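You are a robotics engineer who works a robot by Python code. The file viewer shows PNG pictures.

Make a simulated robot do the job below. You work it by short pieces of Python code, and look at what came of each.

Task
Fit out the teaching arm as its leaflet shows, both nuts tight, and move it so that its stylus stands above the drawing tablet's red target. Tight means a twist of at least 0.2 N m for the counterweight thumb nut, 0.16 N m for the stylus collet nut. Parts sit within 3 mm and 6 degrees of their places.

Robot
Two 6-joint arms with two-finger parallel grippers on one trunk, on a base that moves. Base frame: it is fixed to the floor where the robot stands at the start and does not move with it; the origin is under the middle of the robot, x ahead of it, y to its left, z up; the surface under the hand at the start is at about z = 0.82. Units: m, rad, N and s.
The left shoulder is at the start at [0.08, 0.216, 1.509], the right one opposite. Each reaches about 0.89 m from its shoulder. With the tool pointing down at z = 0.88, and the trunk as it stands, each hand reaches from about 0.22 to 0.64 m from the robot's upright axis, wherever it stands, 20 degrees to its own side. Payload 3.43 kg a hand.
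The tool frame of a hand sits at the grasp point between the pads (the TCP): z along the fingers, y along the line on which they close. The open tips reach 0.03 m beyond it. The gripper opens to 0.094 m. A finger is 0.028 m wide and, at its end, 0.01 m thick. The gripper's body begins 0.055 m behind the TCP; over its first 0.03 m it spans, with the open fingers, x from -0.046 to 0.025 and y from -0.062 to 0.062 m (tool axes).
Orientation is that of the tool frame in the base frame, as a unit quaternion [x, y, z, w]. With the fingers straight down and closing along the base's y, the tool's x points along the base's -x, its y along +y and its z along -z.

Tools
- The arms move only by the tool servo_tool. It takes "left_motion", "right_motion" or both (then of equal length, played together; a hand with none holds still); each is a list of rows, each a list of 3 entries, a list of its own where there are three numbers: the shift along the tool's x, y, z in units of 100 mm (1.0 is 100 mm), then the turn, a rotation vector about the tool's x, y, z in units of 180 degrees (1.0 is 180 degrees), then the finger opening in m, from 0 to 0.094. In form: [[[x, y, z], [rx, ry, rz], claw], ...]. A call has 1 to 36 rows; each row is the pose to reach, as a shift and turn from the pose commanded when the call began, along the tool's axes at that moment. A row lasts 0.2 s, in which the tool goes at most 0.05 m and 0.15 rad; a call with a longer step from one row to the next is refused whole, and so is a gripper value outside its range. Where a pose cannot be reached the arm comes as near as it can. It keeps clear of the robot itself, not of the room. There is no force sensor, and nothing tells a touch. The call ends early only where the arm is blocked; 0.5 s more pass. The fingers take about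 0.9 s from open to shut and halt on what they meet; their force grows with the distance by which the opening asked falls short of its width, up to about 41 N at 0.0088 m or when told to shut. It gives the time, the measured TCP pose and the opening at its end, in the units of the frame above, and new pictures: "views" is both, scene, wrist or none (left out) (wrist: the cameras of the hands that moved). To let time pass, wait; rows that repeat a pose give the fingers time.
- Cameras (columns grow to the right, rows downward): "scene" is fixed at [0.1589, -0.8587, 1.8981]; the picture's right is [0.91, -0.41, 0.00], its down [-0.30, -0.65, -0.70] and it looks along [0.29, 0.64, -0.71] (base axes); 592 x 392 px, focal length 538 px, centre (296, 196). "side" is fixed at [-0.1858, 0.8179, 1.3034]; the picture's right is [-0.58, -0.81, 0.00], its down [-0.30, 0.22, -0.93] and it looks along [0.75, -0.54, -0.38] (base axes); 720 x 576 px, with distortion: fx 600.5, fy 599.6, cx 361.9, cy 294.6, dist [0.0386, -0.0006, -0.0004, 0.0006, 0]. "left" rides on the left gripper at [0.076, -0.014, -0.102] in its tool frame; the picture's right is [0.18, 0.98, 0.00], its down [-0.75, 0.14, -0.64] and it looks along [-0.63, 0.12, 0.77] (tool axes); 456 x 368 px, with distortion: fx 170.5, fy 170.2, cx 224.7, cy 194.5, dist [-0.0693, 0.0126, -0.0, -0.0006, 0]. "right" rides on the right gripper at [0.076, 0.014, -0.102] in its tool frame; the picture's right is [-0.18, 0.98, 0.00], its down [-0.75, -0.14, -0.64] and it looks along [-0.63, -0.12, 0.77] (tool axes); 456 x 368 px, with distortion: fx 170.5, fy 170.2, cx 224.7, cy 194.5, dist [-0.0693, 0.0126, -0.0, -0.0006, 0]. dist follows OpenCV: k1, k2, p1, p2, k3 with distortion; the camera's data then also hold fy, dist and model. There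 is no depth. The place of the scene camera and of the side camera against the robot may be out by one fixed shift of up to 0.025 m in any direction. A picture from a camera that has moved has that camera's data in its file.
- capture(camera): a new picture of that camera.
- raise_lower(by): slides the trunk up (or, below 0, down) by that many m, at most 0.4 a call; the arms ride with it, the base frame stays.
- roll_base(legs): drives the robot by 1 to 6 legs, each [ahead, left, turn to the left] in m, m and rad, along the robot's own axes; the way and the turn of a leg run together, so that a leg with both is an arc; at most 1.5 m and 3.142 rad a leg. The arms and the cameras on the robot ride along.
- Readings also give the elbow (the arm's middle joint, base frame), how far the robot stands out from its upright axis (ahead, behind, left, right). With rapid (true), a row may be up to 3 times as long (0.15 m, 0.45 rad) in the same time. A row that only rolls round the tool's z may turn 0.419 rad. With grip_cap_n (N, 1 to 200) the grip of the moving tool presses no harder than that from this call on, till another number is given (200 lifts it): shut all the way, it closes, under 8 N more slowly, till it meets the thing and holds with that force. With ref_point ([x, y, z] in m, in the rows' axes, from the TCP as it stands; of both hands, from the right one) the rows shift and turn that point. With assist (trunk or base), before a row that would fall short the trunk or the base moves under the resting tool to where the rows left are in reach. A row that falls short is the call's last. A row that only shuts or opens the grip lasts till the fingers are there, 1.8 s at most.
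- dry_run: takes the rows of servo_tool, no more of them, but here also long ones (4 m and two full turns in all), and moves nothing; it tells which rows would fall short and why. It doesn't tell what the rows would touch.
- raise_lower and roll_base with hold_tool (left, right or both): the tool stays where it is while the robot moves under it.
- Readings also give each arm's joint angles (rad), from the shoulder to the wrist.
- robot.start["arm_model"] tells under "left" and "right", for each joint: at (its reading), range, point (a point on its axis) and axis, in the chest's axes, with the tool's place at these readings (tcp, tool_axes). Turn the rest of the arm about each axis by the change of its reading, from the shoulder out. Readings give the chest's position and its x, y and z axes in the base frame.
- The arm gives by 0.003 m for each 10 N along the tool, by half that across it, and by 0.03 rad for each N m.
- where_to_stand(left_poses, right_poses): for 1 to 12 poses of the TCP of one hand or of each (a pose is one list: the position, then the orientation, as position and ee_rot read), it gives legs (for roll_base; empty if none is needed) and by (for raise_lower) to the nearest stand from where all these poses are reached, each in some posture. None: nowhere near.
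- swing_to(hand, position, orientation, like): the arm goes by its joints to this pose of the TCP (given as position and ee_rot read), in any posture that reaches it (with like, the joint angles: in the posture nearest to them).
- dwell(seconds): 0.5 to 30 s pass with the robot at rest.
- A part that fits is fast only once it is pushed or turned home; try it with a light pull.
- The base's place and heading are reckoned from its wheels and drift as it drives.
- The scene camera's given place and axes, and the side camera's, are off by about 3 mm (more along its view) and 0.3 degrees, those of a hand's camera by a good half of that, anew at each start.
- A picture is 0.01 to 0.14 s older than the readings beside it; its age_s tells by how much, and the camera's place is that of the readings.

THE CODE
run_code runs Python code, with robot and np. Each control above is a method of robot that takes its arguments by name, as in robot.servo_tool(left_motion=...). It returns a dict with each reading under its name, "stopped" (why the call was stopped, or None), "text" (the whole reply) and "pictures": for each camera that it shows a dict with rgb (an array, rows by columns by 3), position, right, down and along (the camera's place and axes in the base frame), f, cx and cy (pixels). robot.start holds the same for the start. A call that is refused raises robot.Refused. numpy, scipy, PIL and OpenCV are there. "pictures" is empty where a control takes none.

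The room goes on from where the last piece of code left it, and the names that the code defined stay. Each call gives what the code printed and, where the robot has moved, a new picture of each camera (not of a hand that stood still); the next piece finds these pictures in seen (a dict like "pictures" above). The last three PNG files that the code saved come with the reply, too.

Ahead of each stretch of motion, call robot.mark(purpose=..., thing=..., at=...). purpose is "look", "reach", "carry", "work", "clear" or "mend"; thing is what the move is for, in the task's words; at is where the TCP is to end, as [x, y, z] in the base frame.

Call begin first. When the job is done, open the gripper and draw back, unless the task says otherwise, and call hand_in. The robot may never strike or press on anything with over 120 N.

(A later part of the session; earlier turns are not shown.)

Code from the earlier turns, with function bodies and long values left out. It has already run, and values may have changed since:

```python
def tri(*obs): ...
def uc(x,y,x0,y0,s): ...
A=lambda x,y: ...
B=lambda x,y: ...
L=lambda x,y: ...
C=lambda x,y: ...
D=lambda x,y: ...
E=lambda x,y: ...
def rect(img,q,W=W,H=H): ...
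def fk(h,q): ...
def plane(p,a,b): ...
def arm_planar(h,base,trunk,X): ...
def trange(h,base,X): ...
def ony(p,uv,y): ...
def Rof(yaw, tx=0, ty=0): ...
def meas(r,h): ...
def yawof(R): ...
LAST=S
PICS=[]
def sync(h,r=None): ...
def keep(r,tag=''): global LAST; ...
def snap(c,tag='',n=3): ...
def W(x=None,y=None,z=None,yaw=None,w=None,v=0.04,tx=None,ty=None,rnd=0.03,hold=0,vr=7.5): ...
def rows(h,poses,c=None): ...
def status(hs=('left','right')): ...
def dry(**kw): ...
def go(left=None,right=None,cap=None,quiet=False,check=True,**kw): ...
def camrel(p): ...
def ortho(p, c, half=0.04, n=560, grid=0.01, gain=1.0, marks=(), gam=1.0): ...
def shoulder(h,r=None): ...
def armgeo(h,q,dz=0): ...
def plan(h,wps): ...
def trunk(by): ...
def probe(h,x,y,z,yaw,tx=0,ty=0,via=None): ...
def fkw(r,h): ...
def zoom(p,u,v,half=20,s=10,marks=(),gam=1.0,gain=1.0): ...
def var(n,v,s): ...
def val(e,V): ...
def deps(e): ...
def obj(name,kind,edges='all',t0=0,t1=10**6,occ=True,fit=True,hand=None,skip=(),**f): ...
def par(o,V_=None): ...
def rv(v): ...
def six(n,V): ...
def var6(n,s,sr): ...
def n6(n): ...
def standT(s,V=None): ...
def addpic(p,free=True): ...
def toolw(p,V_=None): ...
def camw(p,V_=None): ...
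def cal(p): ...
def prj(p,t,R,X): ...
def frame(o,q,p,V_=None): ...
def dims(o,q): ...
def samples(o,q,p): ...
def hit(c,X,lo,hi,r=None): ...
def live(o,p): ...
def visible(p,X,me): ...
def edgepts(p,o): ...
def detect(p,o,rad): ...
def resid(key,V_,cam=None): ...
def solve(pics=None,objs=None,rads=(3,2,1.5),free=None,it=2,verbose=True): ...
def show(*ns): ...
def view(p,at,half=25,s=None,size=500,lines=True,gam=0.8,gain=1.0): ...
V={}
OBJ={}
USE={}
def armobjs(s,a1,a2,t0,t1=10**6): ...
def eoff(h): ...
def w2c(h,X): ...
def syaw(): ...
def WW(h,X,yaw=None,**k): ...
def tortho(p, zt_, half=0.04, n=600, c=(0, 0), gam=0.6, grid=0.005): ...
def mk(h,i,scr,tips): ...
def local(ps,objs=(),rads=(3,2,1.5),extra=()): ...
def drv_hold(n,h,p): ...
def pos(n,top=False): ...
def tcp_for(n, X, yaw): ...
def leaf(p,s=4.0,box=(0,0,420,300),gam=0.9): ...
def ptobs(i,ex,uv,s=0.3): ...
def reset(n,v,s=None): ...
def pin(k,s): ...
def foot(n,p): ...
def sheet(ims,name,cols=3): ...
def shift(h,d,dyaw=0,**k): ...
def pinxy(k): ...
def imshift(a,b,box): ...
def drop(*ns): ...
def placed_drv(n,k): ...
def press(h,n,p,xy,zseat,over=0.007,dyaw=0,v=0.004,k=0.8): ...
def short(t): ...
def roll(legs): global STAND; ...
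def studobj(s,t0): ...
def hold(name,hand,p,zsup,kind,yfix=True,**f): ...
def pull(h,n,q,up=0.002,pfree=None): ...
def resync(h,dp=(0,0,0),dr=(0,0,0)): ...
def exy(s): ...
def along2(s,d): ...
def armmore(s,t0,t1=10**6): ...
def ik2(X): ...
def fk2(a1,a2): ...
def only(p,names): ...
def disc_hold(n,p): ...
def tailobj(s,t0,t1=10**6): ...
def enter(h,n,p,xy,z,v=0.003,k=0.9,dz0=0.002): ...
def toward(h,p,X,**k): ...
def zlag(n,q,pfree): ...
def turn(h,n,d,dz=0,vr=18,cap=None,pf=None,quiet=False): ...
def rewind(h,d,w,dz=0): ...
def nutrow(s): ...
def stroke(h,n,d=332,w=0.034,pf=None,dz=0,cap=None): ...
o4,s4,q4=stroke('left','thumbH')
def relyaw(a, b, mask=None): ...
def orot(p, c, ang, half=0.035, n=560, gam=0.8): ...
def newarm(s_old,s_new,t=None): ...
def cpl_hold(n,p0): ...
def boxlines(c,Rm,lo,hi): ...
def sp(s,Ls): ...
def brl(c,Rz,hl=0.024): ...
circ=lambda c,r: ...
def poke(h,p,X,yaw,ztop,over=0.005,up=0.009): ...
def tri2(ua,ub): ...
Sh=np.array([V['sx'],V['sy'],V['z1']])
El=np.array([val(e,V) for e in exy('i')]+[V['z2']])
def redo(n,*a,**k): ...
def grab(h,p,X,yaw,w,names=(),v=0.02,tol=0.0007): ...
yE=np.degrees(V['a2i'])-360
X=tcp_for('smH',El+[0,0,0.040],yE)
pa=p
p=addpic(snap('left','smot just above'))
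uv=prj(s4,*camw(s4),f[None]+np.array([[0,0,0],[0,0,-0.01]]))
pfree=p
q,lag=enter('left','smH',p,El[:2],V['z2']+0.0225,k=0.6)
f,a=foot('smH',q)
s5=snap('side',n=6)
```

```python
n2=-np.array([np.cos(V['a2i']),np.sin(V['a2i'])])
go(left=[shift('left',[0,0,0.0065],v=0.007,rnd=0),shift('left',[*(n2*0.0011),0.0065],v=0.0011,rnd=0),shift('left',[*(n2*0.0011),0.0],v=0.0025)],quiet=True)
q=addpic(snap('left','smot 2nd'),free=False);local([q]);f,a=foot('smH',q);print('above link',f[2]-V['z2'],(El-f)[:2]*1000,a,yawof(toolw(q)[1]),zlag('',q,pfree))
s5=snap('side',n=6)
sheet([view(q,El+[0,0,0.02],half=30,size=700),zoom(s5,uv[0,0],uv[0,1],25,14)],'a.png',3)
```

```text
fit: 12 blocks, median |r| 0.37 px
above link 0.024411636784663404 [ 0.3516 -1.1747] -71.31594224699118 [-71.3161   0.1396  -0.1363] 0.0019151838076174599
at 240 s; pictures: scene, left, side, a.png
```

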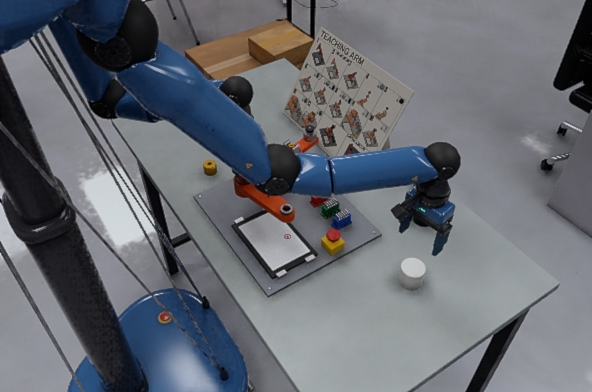

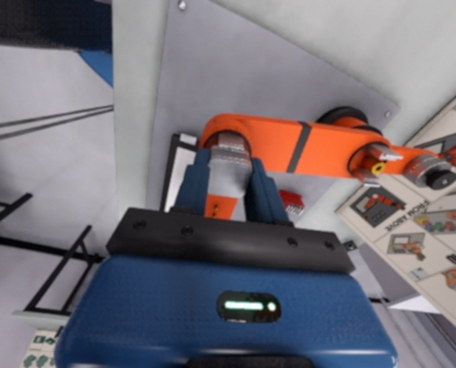

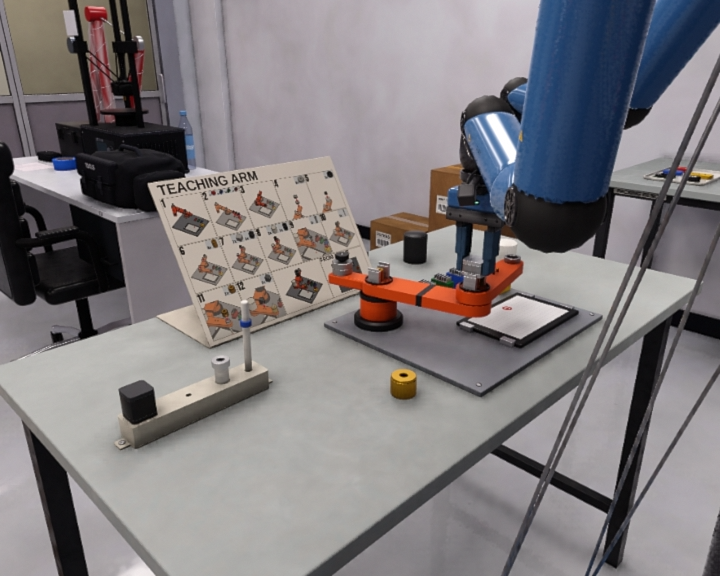

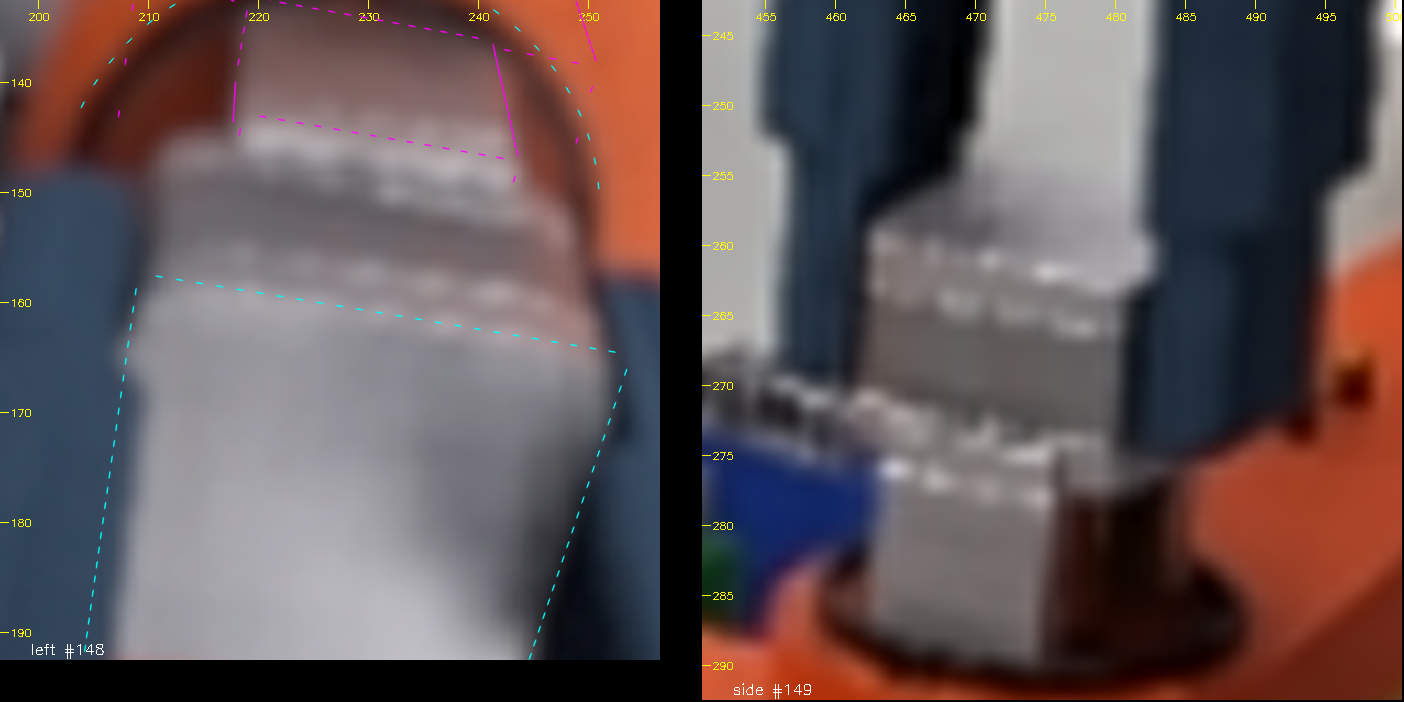

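```python
robot.mark(purpose='work',thing='press the silver motor home',at=[0.450,0.133,0.992])
go(left=[shift('left',[0,0,-0.005],v=0.004)],quiet=True)
q2=addpic(snap('left','smot pressed'),free=False);local([q2]);f,a=foot('smH',q2);print('above link',f[2]-V['z2'],(El-f)[:2]*1000,a,yawof(toolw(q2)[1]),zlag('',q2,pfree))
r=pull('left','smH',q2,pfree=pfree);print(yawof(toolw(r)[1]),zlag('',r,pfree),foot('smH',r)[0][2]-V['z2'])
s6=snap('side',n=6)
sheet([zoom(s5,uv[0,0],uv[0,1],25,14),zoom(s6,uv[0,0],uv[0,1],25,14)],'a.png',3)
```

```text
fit: 12 blocks, median |r| 0.39 px
above link 0.024433324621000008 [ 0.3714 -1.1799] -71.3296826254941 [-71.3299   0.1698  -0.1728] 0.006936590232049733
fit: 12 blocks, median |r| 0.38 px
rise under pull mm 1.84
[-71.3616  -0.0911  -0.1547] -0.0001635087755514908 0.02627101646289387
at 241 s; pictures: scene, side, a.png
```

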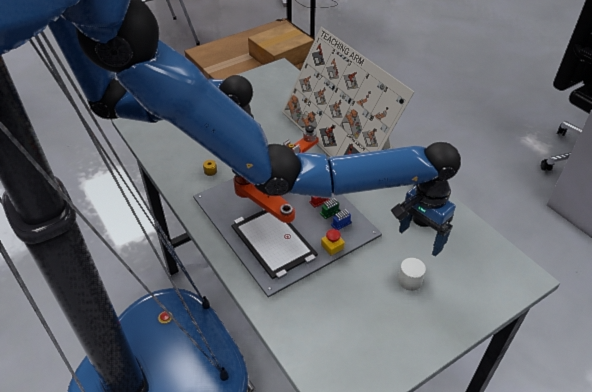

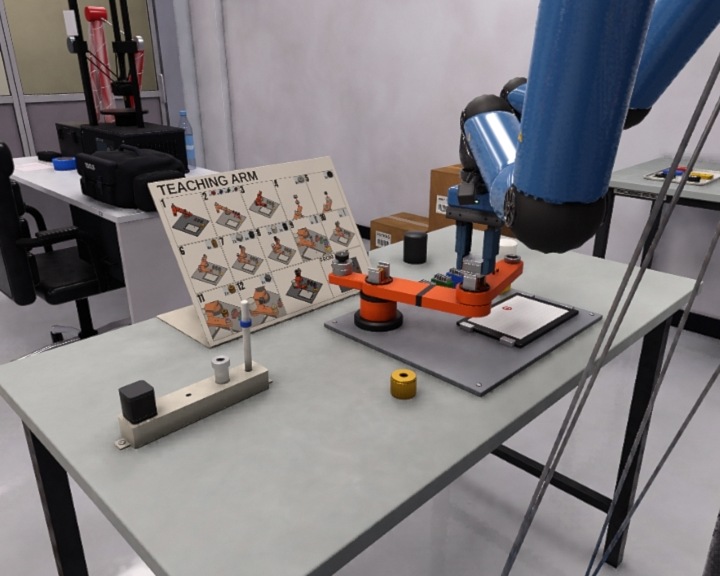

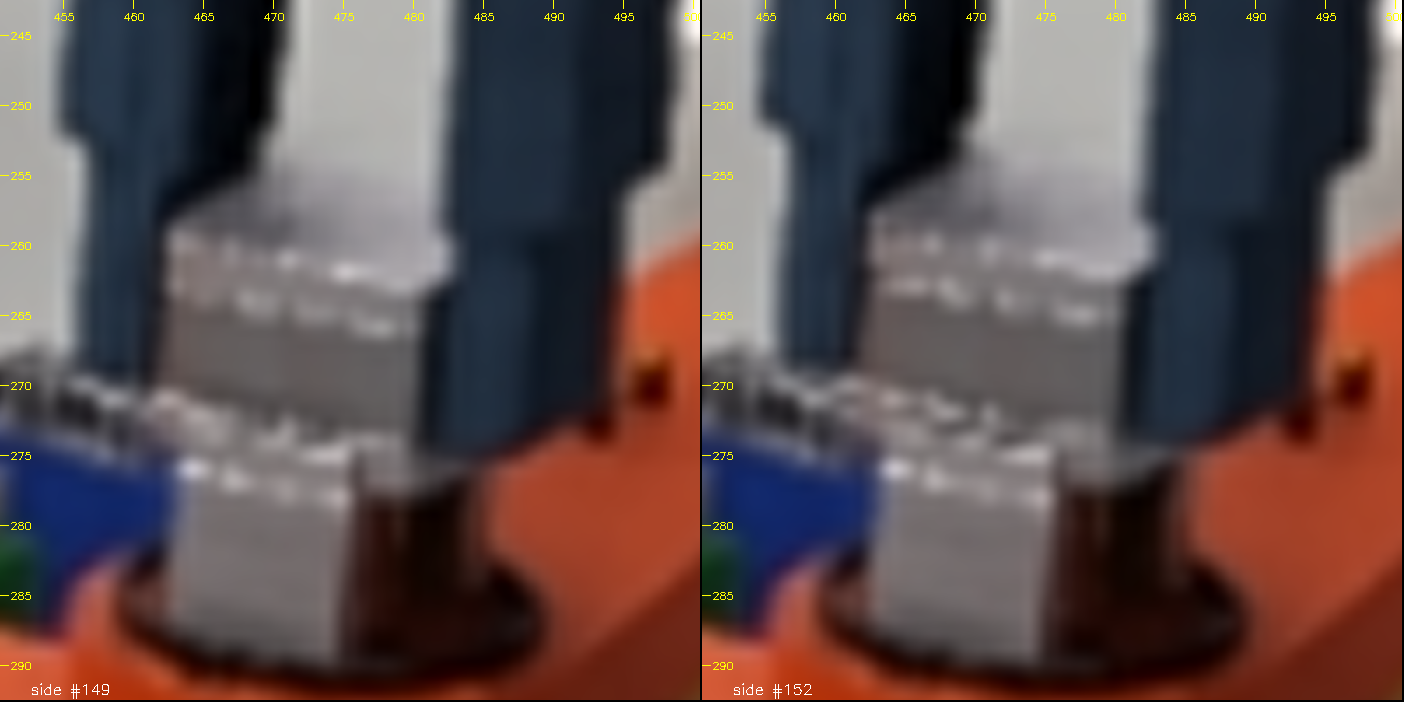

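```python
go(left=[shift('left',[*(-n2*0.0003),-0.014],v=0.005)],quiet=True)
q3=addpic(snap('left','smot pressed 40'),free=False);local([q3]);f,a=foot('smH',q3);print('above link',f[2]-V['z2'],(El-f)[:2]*1000,a,yawof(toolw(q3)[1]),zlag('',q3,pfree))
print(imshift(q2,q3,(210,150,250,200)) if 1 else '')
s7=snap('side',n=6)
r=pull('left','smH',q3,up=0.0015,pfree=pfree);print(yawof(toolw(r)[1]),zlag('',r,pfree),foot('smH',r)[0][2]-V['z2'])
s6=snap('side',n=6)
sheet([zoom(s5,uv[0,0],uv[0,1],25,12),zoom(s7,uv[0,0],uv[0,1],25,12),zoom(s6,uv[0,0],uv[0,1],25,12)],'a.png',3)
```

```text
fit: 12 blocks, median |r| 0.46 px
above link 0.02428691121269788 [-0.327  -0.7536] -71.2621042354754 [-71.2624   0.2333  -0.1004] 0.0118545059795655
(array([ 0.1 , -0.08]), 0.996)
fit: 12 blocks, median |r| 0.47 px
rise under pull mm 1.38
[-71.3879  -0.0061  -0.1391] -0.00012504320870687646 0.025663368722369073
at 244 s; pictures: scene, side, a.png
```

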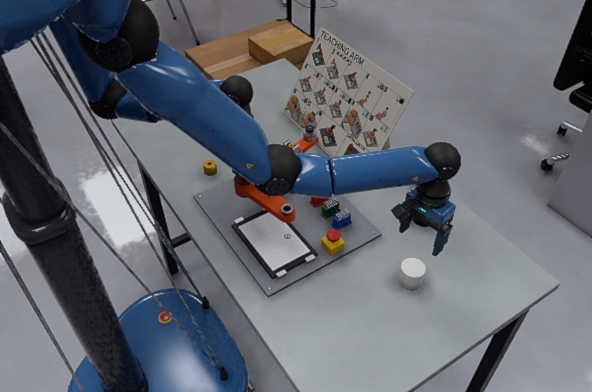

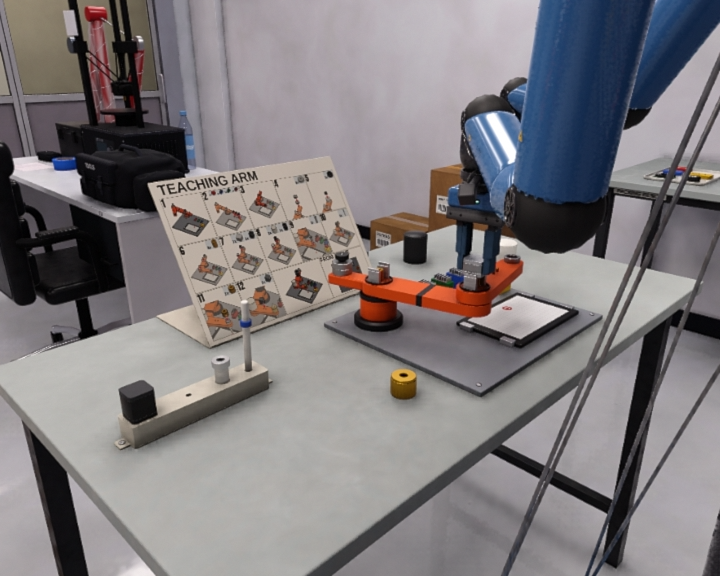

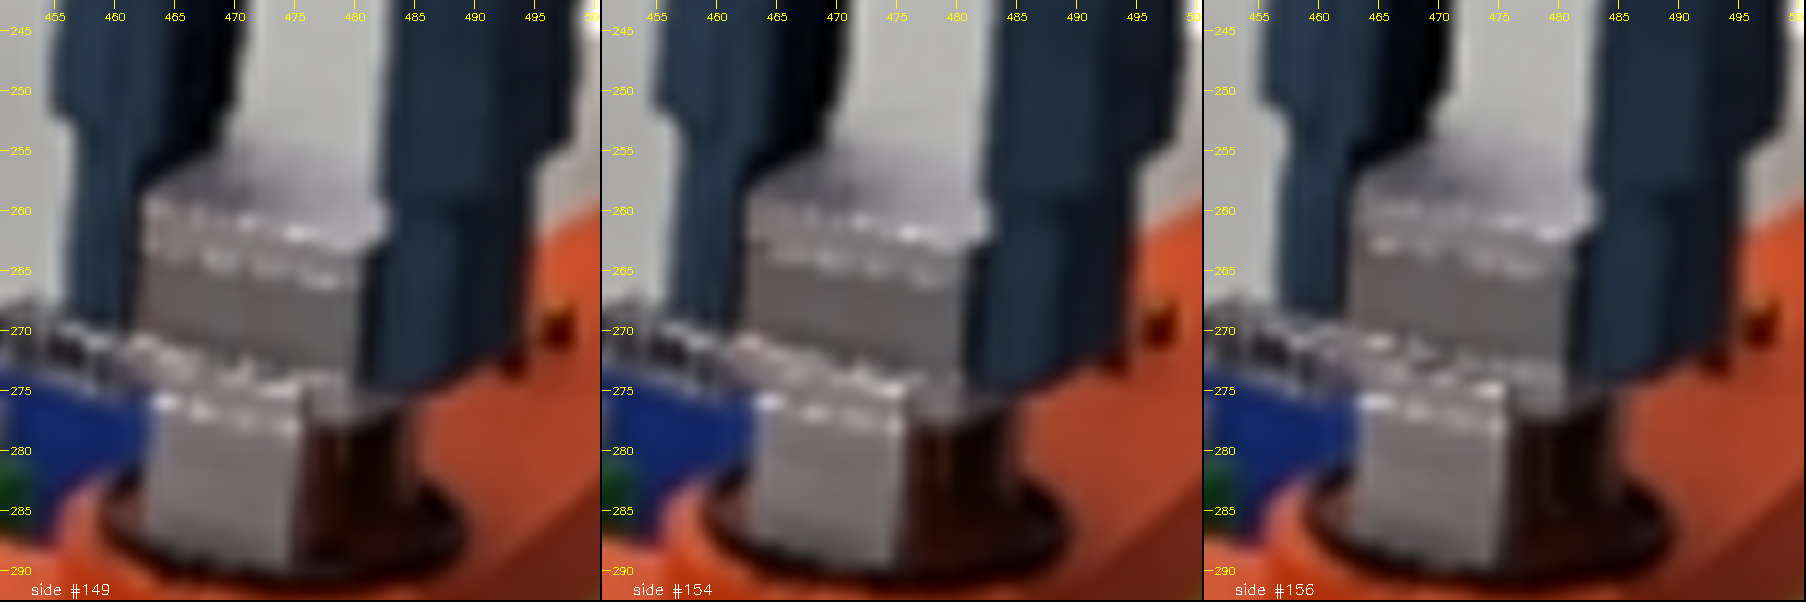

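```python
robot.mark(purpose='clear',thing='silver motor',at=[0.450,0.133,1.028])
go(left=[shift('left',[0,0,-0.0022],v=0.004,rnd=0),shift('left',[0,0,-0.0022],w=0.048,rnd=0)],quiet=True)
drop('smH')
e=exy('i');obj('smPi','box',edges='t',t0=len(PICS),x=e[0],y=e[1],z0='z2+0.0243',h='smot_h',lx='mw',ly='mw',a='a2i')
robot.mark(purpose='reach',thing='black motor',at=[0.525,0.666,0.899])
go(left=[shift('left',[0,0,0.036],v=0.018,rnd=0.006),WW('left',[0.452,0.40,1.028],-75,v=0.045),WW('left',[0.48,0.61,1.0],-80.7,v=0.045),WW('left',pos('bmot')+[0,0,0.095],-80.7,v=0.03,w=0.052)])
p=addpic(snap('left','bmot hover'));local([p],['bmot']);show('bmot')
q=grab('left',p,pos('bmot')+[0,0,0.048],np.degrees(V['bmot_a'])-90,0.048,['bmot'])
s7=snap('side',n=6)
sheet([view(q,pos('bmot',True),half=60,size=700),zoom(s7,uv[0,0],uv[0,1],25,14)],'a.png',3)
```

```text
left at [0.5253 0.6668 0.9454] yaw,tilt [-80.67   0.16   0.01] err mm/deg [ 0.45 -0.91 -0.06  0.01  0.16  0.01] w 0.0517 q [0.555, 0.44, 0.0, 1.108, 0.0, -1.546, -2.122]
t 248.4 trunk [-0.84, 0.0] chest [0.0998, 0.1098, 1.507] stopped None
fit: 8 blocks, median |r| 0.12 px
bmot x=525.3(0.0) y=666.0(0.0) z0=850.6 h=39.5(0.1) lx=34.5(0.1) ly=34.5(0.1) a=9.3(0.2) views [137, 135, 138, 139, 140, 141, 157]
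fit: 10 blocks, median |r| 0.14 px
at [0.5256 0.6659 0.8985] [-80.5793   0.0991   0.0739] off [-0.2803  0.1153  0.088 ]
at 250 s; pictures: scene, left, side, a.png
```

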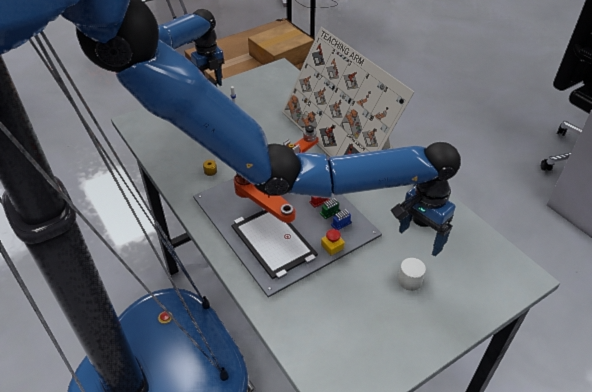

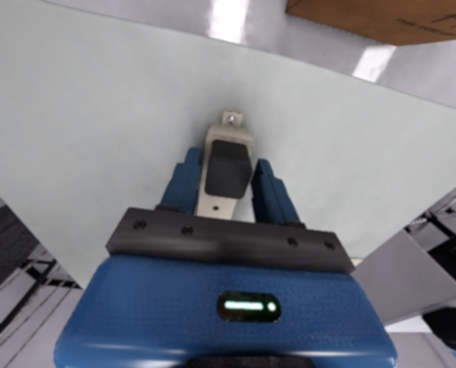

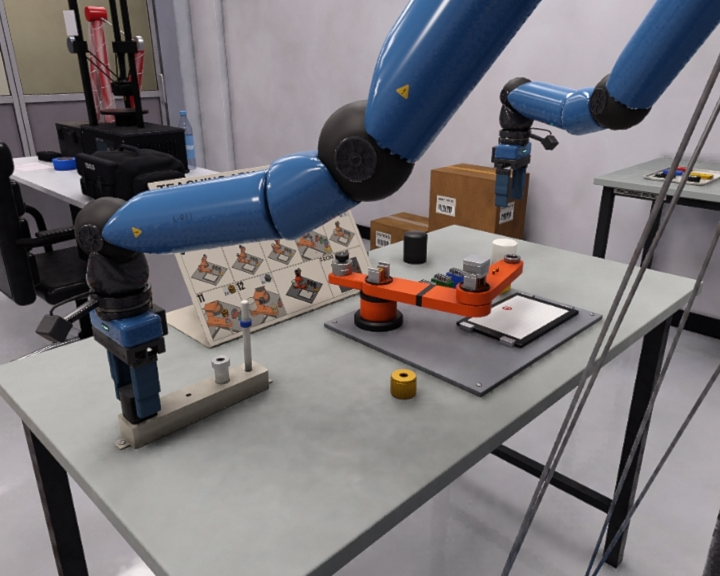

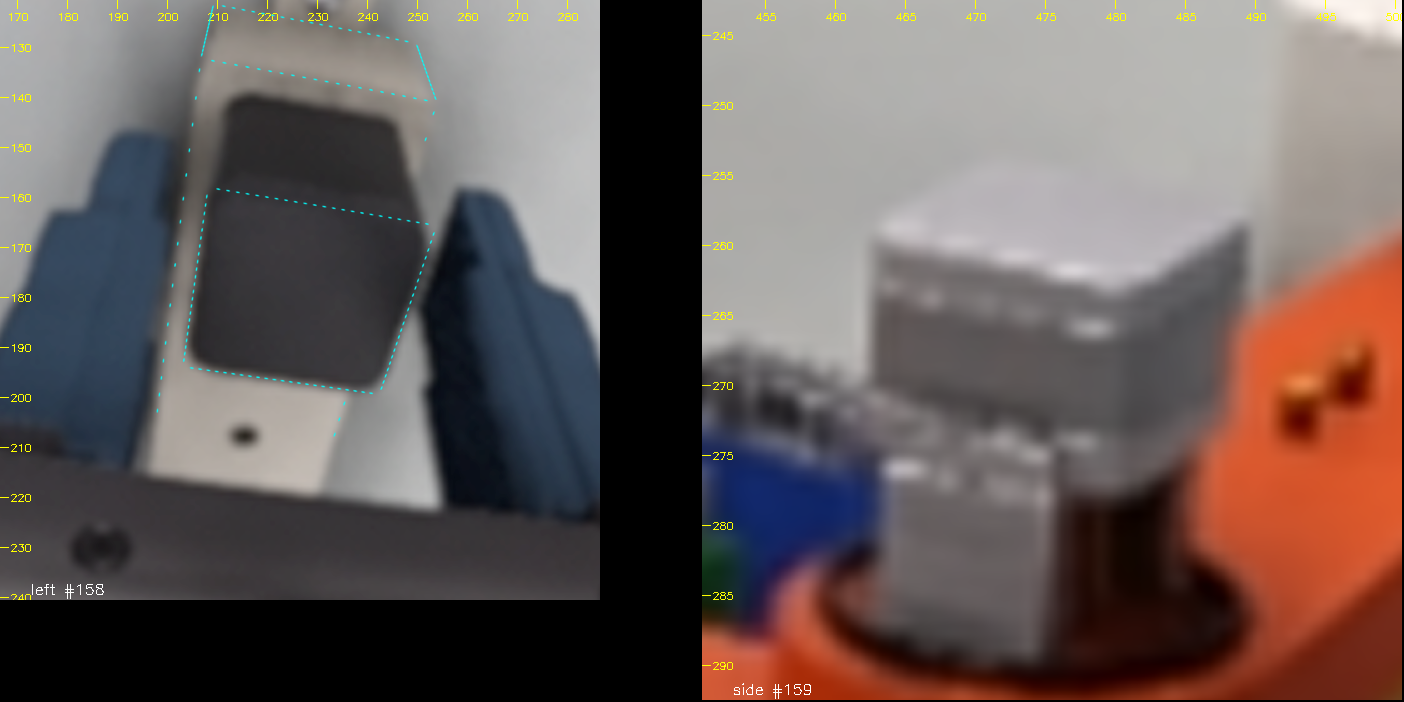

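```python
go(left=[W(w=0)],quiet=True)
p0=addpic(snap('left','bmot grip'),free=False);OBJ['bmot']['t1']=p0['id']
hold('bmH','left',p0,'zt+rack_h','box',yfix=False,edges='tb',lx='mw',ly='mw',h='bmot_h',a=0.)
local([p0],['bmH']);show('bmH');print(LAST['left_width'])
robot.mark(purpose='carry',thing='black motor to the shoulder',at=[0.615,0.205,0.983])
yS=np.degrees(V['a1i'])-270;X=tcp_for('bmH',Sh+[0,0,0.040],yS);print(X,yS)
go(left=[shift('left',[0,0,0.014],v=0.007,rnd=0),shift('left',[0,0,0.07],v=0.03,rnd=0.02),WW('left',[0.525,0.58,1.052],-78,v=0.04),WW('left',[0.55,0.42,1.052],-73,v=0.045),WW('left',X+[-0.008,0.02,0.022],yS,v=0.045,rnd=0.012),WW('left',X,yS,v=0.012)])
p=addpic(snap('left','bmot above shoulder'));local([p0,p],['bmH']);show('bmH');f,a=foot('bmH',p);print(f,a,(Sh-f)*1000,yawof(toolw(p)[1]))
s5=snap('side',n=6);uv=prj(s4,*camw(s4),f[None]+np.array([[0,0,0],[0,0,-0.01]]))
sheet([view(p,Sh+[0,0,0.03],half=50,size=700),zoom(s5,uv[0,0],uv[0,1],35,10,marks=uv)],'a.png',3)
```

```text
fit: 2 blocks, median |r| 0.25 px
bmH z0=-48.7(0.5) lx=34.5(0.1) ly=34.5(0.1) h=39.4(0.1) a=0.0 x=0.6(0.3) y=0.3(0.4) views [160]
0.0351
[0.6147 0.2055 0.9998] -66.3338938295461
left at [0.6148 0.2049 1.0005] yaw,tilt [-66.59   0.16   0.03] err mm/deg [ 0.4  -2.44  0.72 -0.28  0.16  0.03] w 0.0351 q [-0.431, 0.382, 0.0, 1.37, -0.002, -1.751, -0.892]
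t 255.2 trunk [-0.84, 0.0] chest [0.1015, 0.1096, 1.5083] stopped None
fit: 13 blocks, median |r| 0.36 px
bmH z0=-48.9(0.4) lx=34.5(0.1) ly=34.5(0.1) h=39.4(0.1) a=0.0 x=0.7(0.3) y=0.7(0.2) views [160, 161]
[0.6163 0.2048 0.9516] -66.70289636870619 [ -0.9785   0.1958 -40.5271] [-66.703    0.1726  -0.0114]
at 255 s; pictures: scene, left, side, a.png
```

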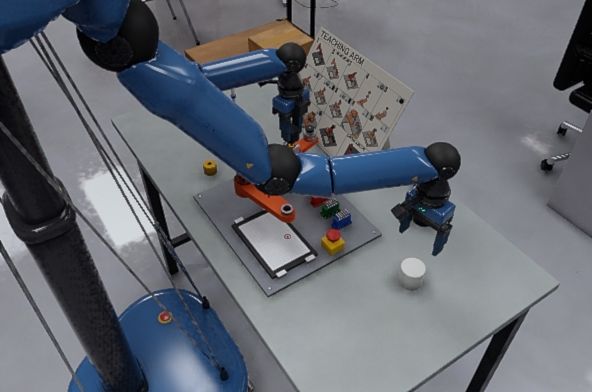

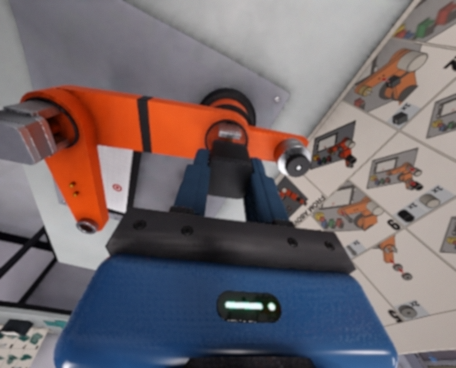

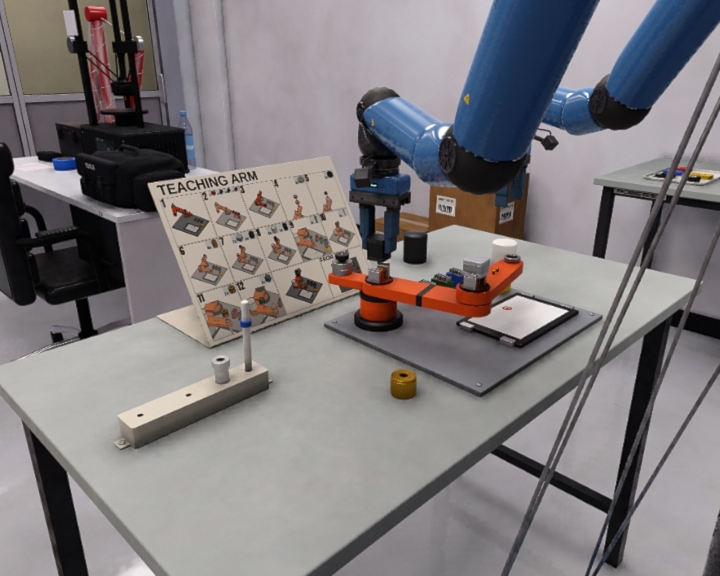

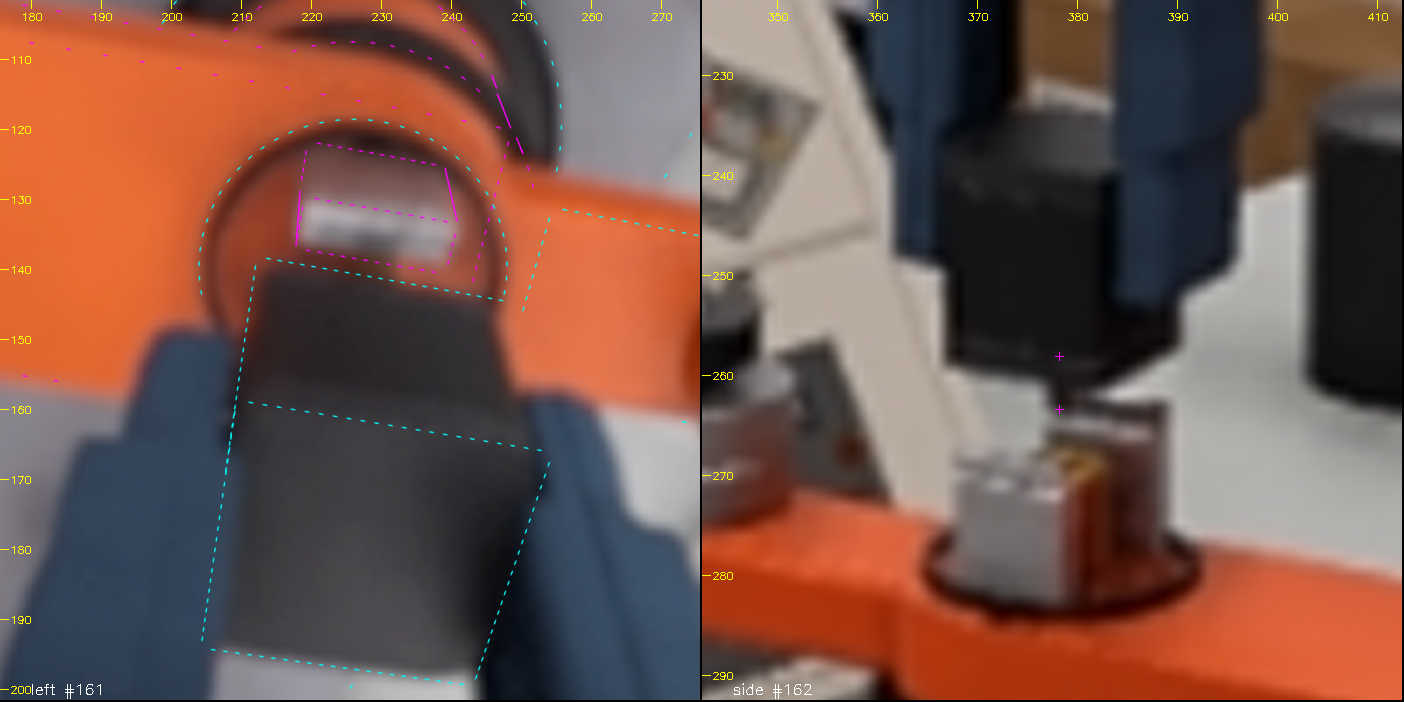

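```python
n1=np.array([np.cos(V['a1i']-np.pi/2),np.sin(V['a1i']-np.pi/2)]);T=Sh[:2]+n1*0.0007;print(n1)
pa=p
go(left=[shift('left',[*((T-f[:2])*0.7),V['z1']+0.0335-f[2]],0.3,v=0.005)],quiet=True)
p=addpic(snap('left','bmot just above'));local([pa,p]);f,a=foot('bmH',p);print(f,a,(T-f[:2])*1000,f[2]-V['z1'],yawof(toolw(p)[1]))
s5=snap('side',n=6)
OBJ['smH']['edges']='tb'
sheet([view(p,Sh+[0,0,0.02],half=25,size=600),view(USE[144],El+[0,0,0.02],half=25,size=600),zoom(s5,uv[0,0],uv[0,1]+8,25,12)],'a.png',3)
OBJ['smH']['edges']='t'
```

```text
[-0.4014  0.9159]
fit: 23 blocks, median |r| 0.39 px
[0.6152 0.2059 0.9437] -66.1715680915703 [-0.1808 -0.2481] 0.032673562680715085 [-66.1715   0.159    0.1029]
at 256 s; pictures: scene, left, side, a.png
```

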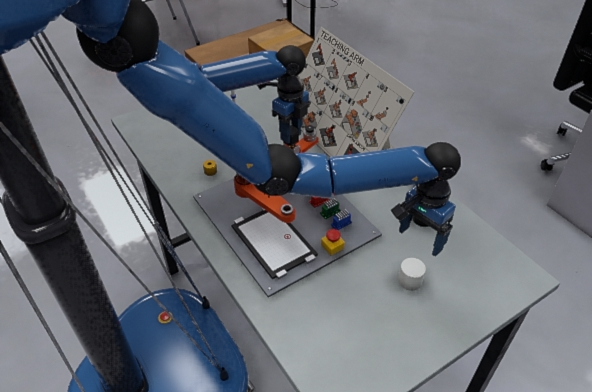

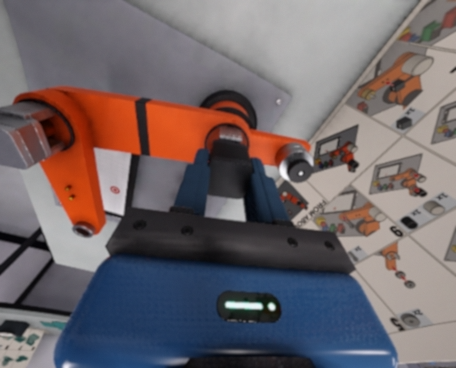

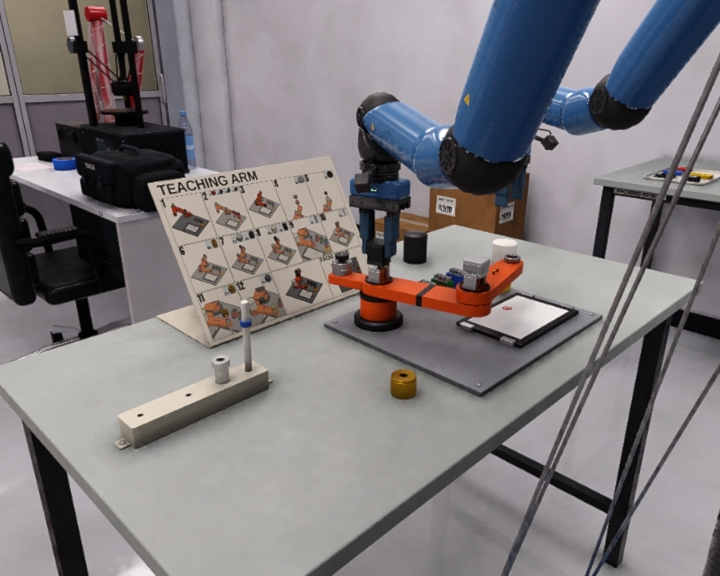

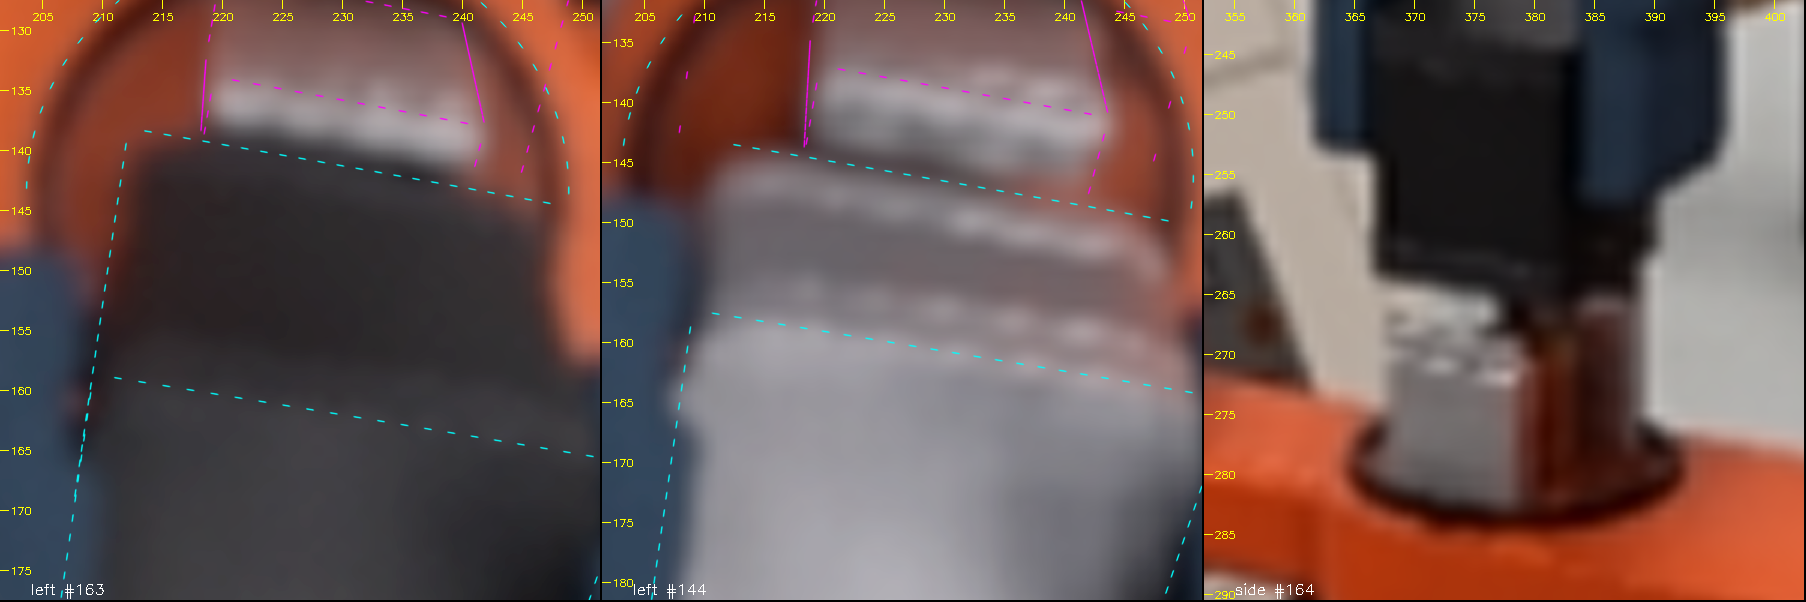

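```python
pfree=p;T=Sh[:2]+n1*0.0003
q,lag=enter('left','bmH',p,T,V['z1']+0.0228,k=0.8)
f,a=foot('bmH',q);print('above link',f[2]-V['z1'],a,yawof(toolw(q)[1]))
s5=snap('side',n=6)
sheet([view(q,Sh+[0,0,0.02],half=25,size=600),zoom(s5,uv[0,0],uv[0,1]+8,25,12)],'a.png',3)
```

```text
fit: 12 blocks, median |r| 0.44 px
entered foot [0.6156 0.2053 0.9384] off [-0.4159 -0.0556] lag mm 4.5
above link 0.0273199904269682 -66.19207617197277 [-66.1924   0.2758  -0.0654]
at 257 s; pictures: scene, left, side, a.png
```

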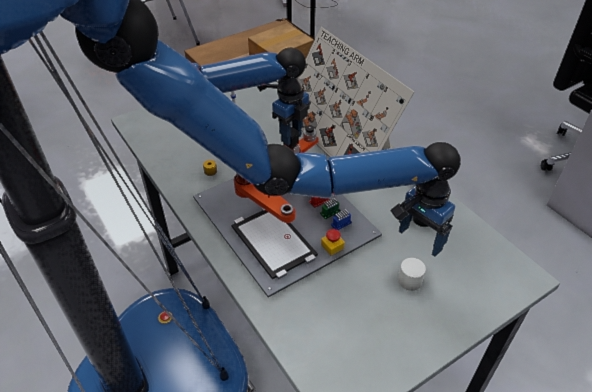

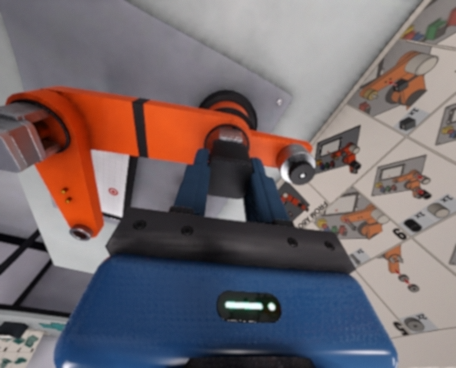

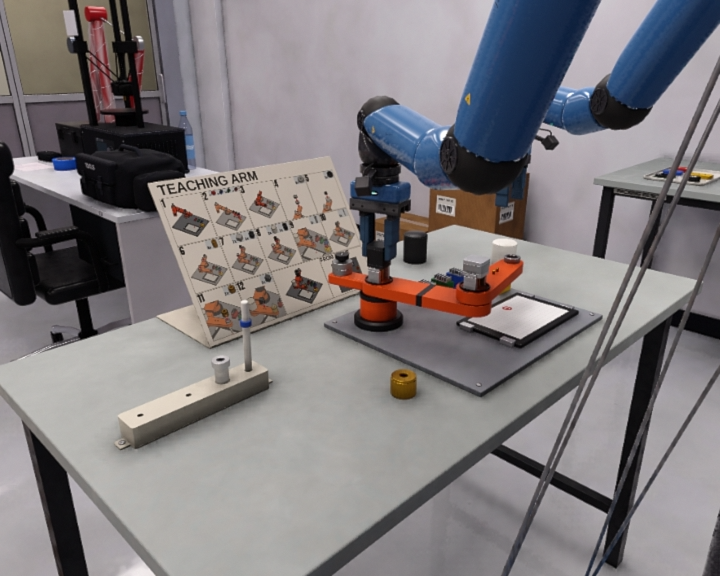

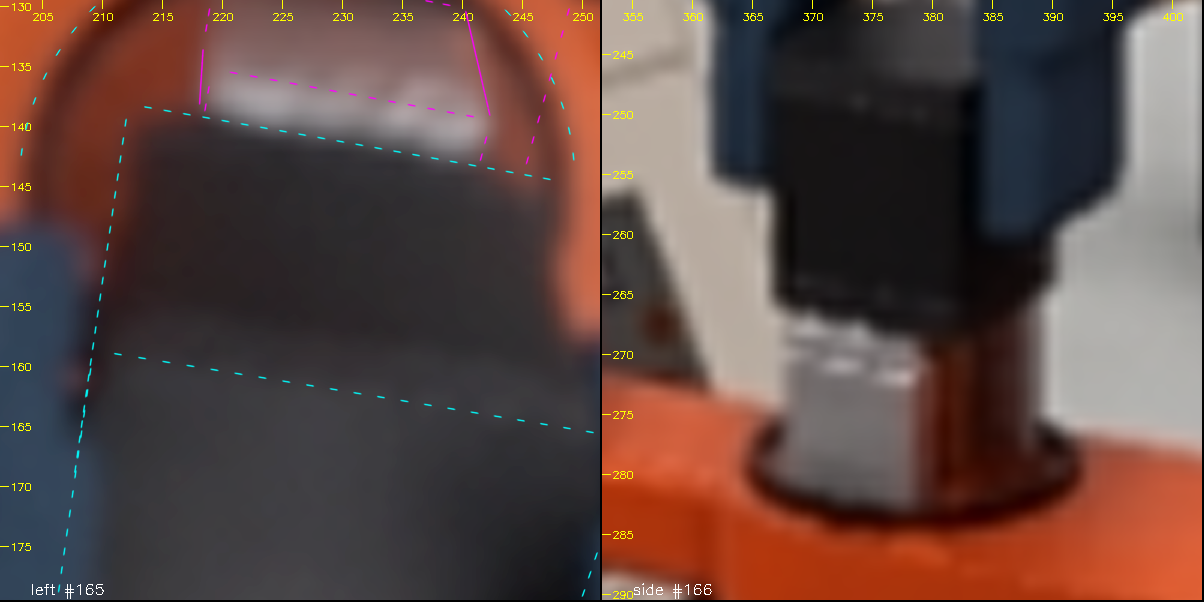

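```python
u1=np.array([n1[1],-n1[0]]);d=-n1*0.0009-u1*0.0003
go(left=[shift('left',[0,0,0.0047],v=0.007,rnd=0),shift('left',[*d,0.0047],v=0.0011,rnd=0),shift('left',[*d,-0.002],v=0.0025)],quiet=True)
q=addpic(snap('left','bmot 2nd'),free=False);local([q]);f,a=foot('bmH',q);print('above link',f[2]-V['z1'],(Sh-f)[:2]*1000,a,yawof(toolw(q)[1]),zlag('',q,pfree))
s6=snap('side',n=6)
sheet([view(q,Sh+[0,0,0.02],half=25,size=600),zoom(s6,uv[0,0],uv[0,1]+8,25,12)],'a.png',3)
```

```text
fit: 12 blocks, median |r| 0.39 px
above link 0.02245968706325807 [-0.1167  0.5623] -66.17191634934066 [-66.1719   0.0784  -0.1404] 0.0016549015360558528
at 259 s; pictures: scene, left, side, a.png
```

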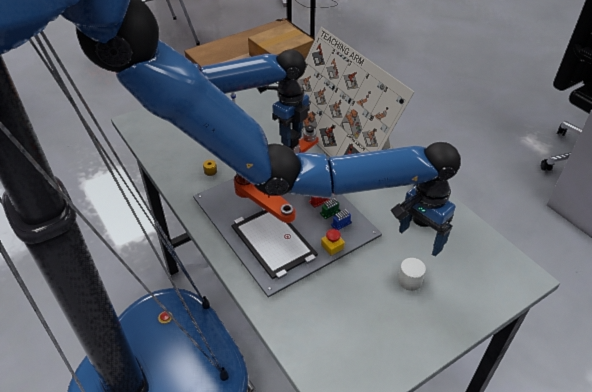

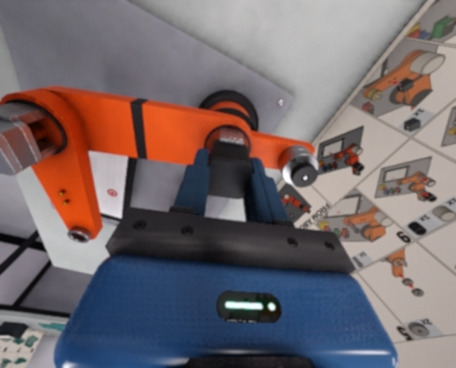

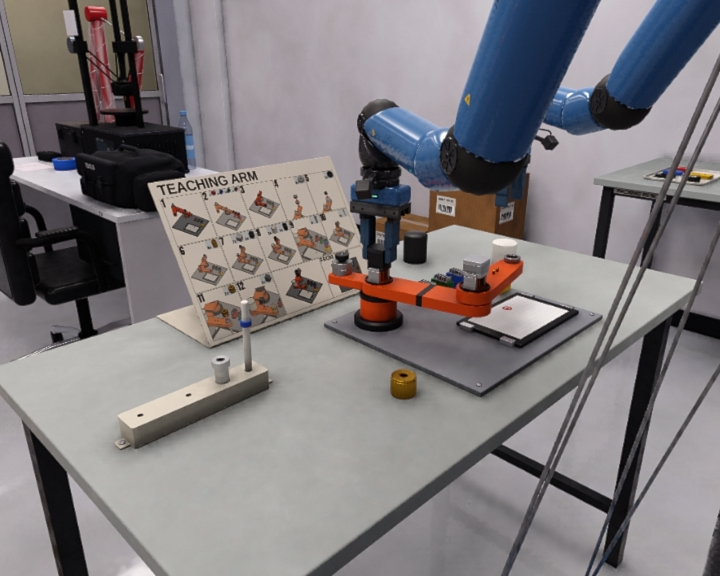

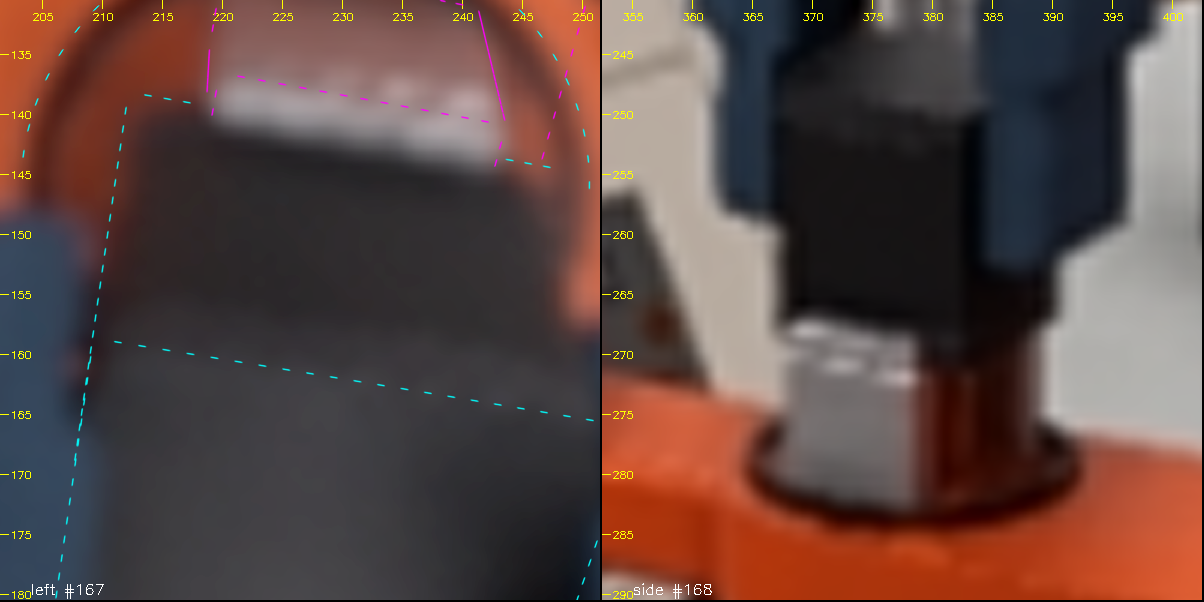

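```python
robot.mark(purpose='work',thing='press the black motor home',at=[0.615,0.205,0.982])
go(left=[shift('left',[0,0,-0.005],v=0.004)],quiet=True)
q2=addpic(snap('left','bmot pressed'),free=False);local([q2]);f,a=foot('bmH',q2);print('above link',f[2]-V['z1'],yawof(toolw(q2)[1]),zlag('',q2,pfree))
robot.mark(purpose='clear',thing='black motor',at=[0.60,0.75,1.21])
go(left=[shift('left',[0,0,0.006],v=0.006,rnd=0),shift('left',[0,0,0.006],w=0.05,rnd=0)],quiet=True)
drop('bmH');obj('bmPi','box',edges='t',t0=len(PICS),x='sx',y='sy',z0='z1+0.0235',h='bmot_h',lx='mw',ly='mw',a='a1i')
go(left=[shift('left',[0,0,0.065],v=0.025,rnd=0.012),WW('left',[0.62,0.42,1.11],-70,v=0.045),W(0.60,0.75,1.21,-80,v=0.045)])
robot.mark(purpose='reach',thing='white cover',at=[0.724,-0.257,0.857])
print(probe('right',0.724,-0.257,0.857+0.05,19),probe('right',0.724,-0.257,0.857+0.045,19))
s7=addpic(snap('side',n=6));only(s7,['smPi','bmPi','ringi','w2Pi','thumbPi','plate','flange','paper','target','cnut','rack','colh'])
sheet([view(s7,Sh+[0,0,0.03],half=30,size=660),view(s7,El+[0,0,0.02],half=30,size=660),view(s7,pos('ringi'),half=30,size=660)],'a.png',3)
```

```text
fit: 12 blocks, median |r| 0.39 px
above link 0.022422804985717026 [-66.1615   0.0954  -0.1333] 0.0066182406590862275
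left at [0.5992 0.7462 1.2095] yaw,tilt [-79.85   3.44  -3.93] err mm/deg [-0.8  -3.8  -0.5   0.15 -0.09 -0.04] w 0.0498 q [0.576, 0.855, 0.0, 1.204, 0.0, -1.969, -2.128]
t 264.3 trunk [-0.84, 0.0] chest [0.1004, 0.1099, 1.5081] stopped None
ok ok
at 264 s; pictures: scene, left, side, a.png
```

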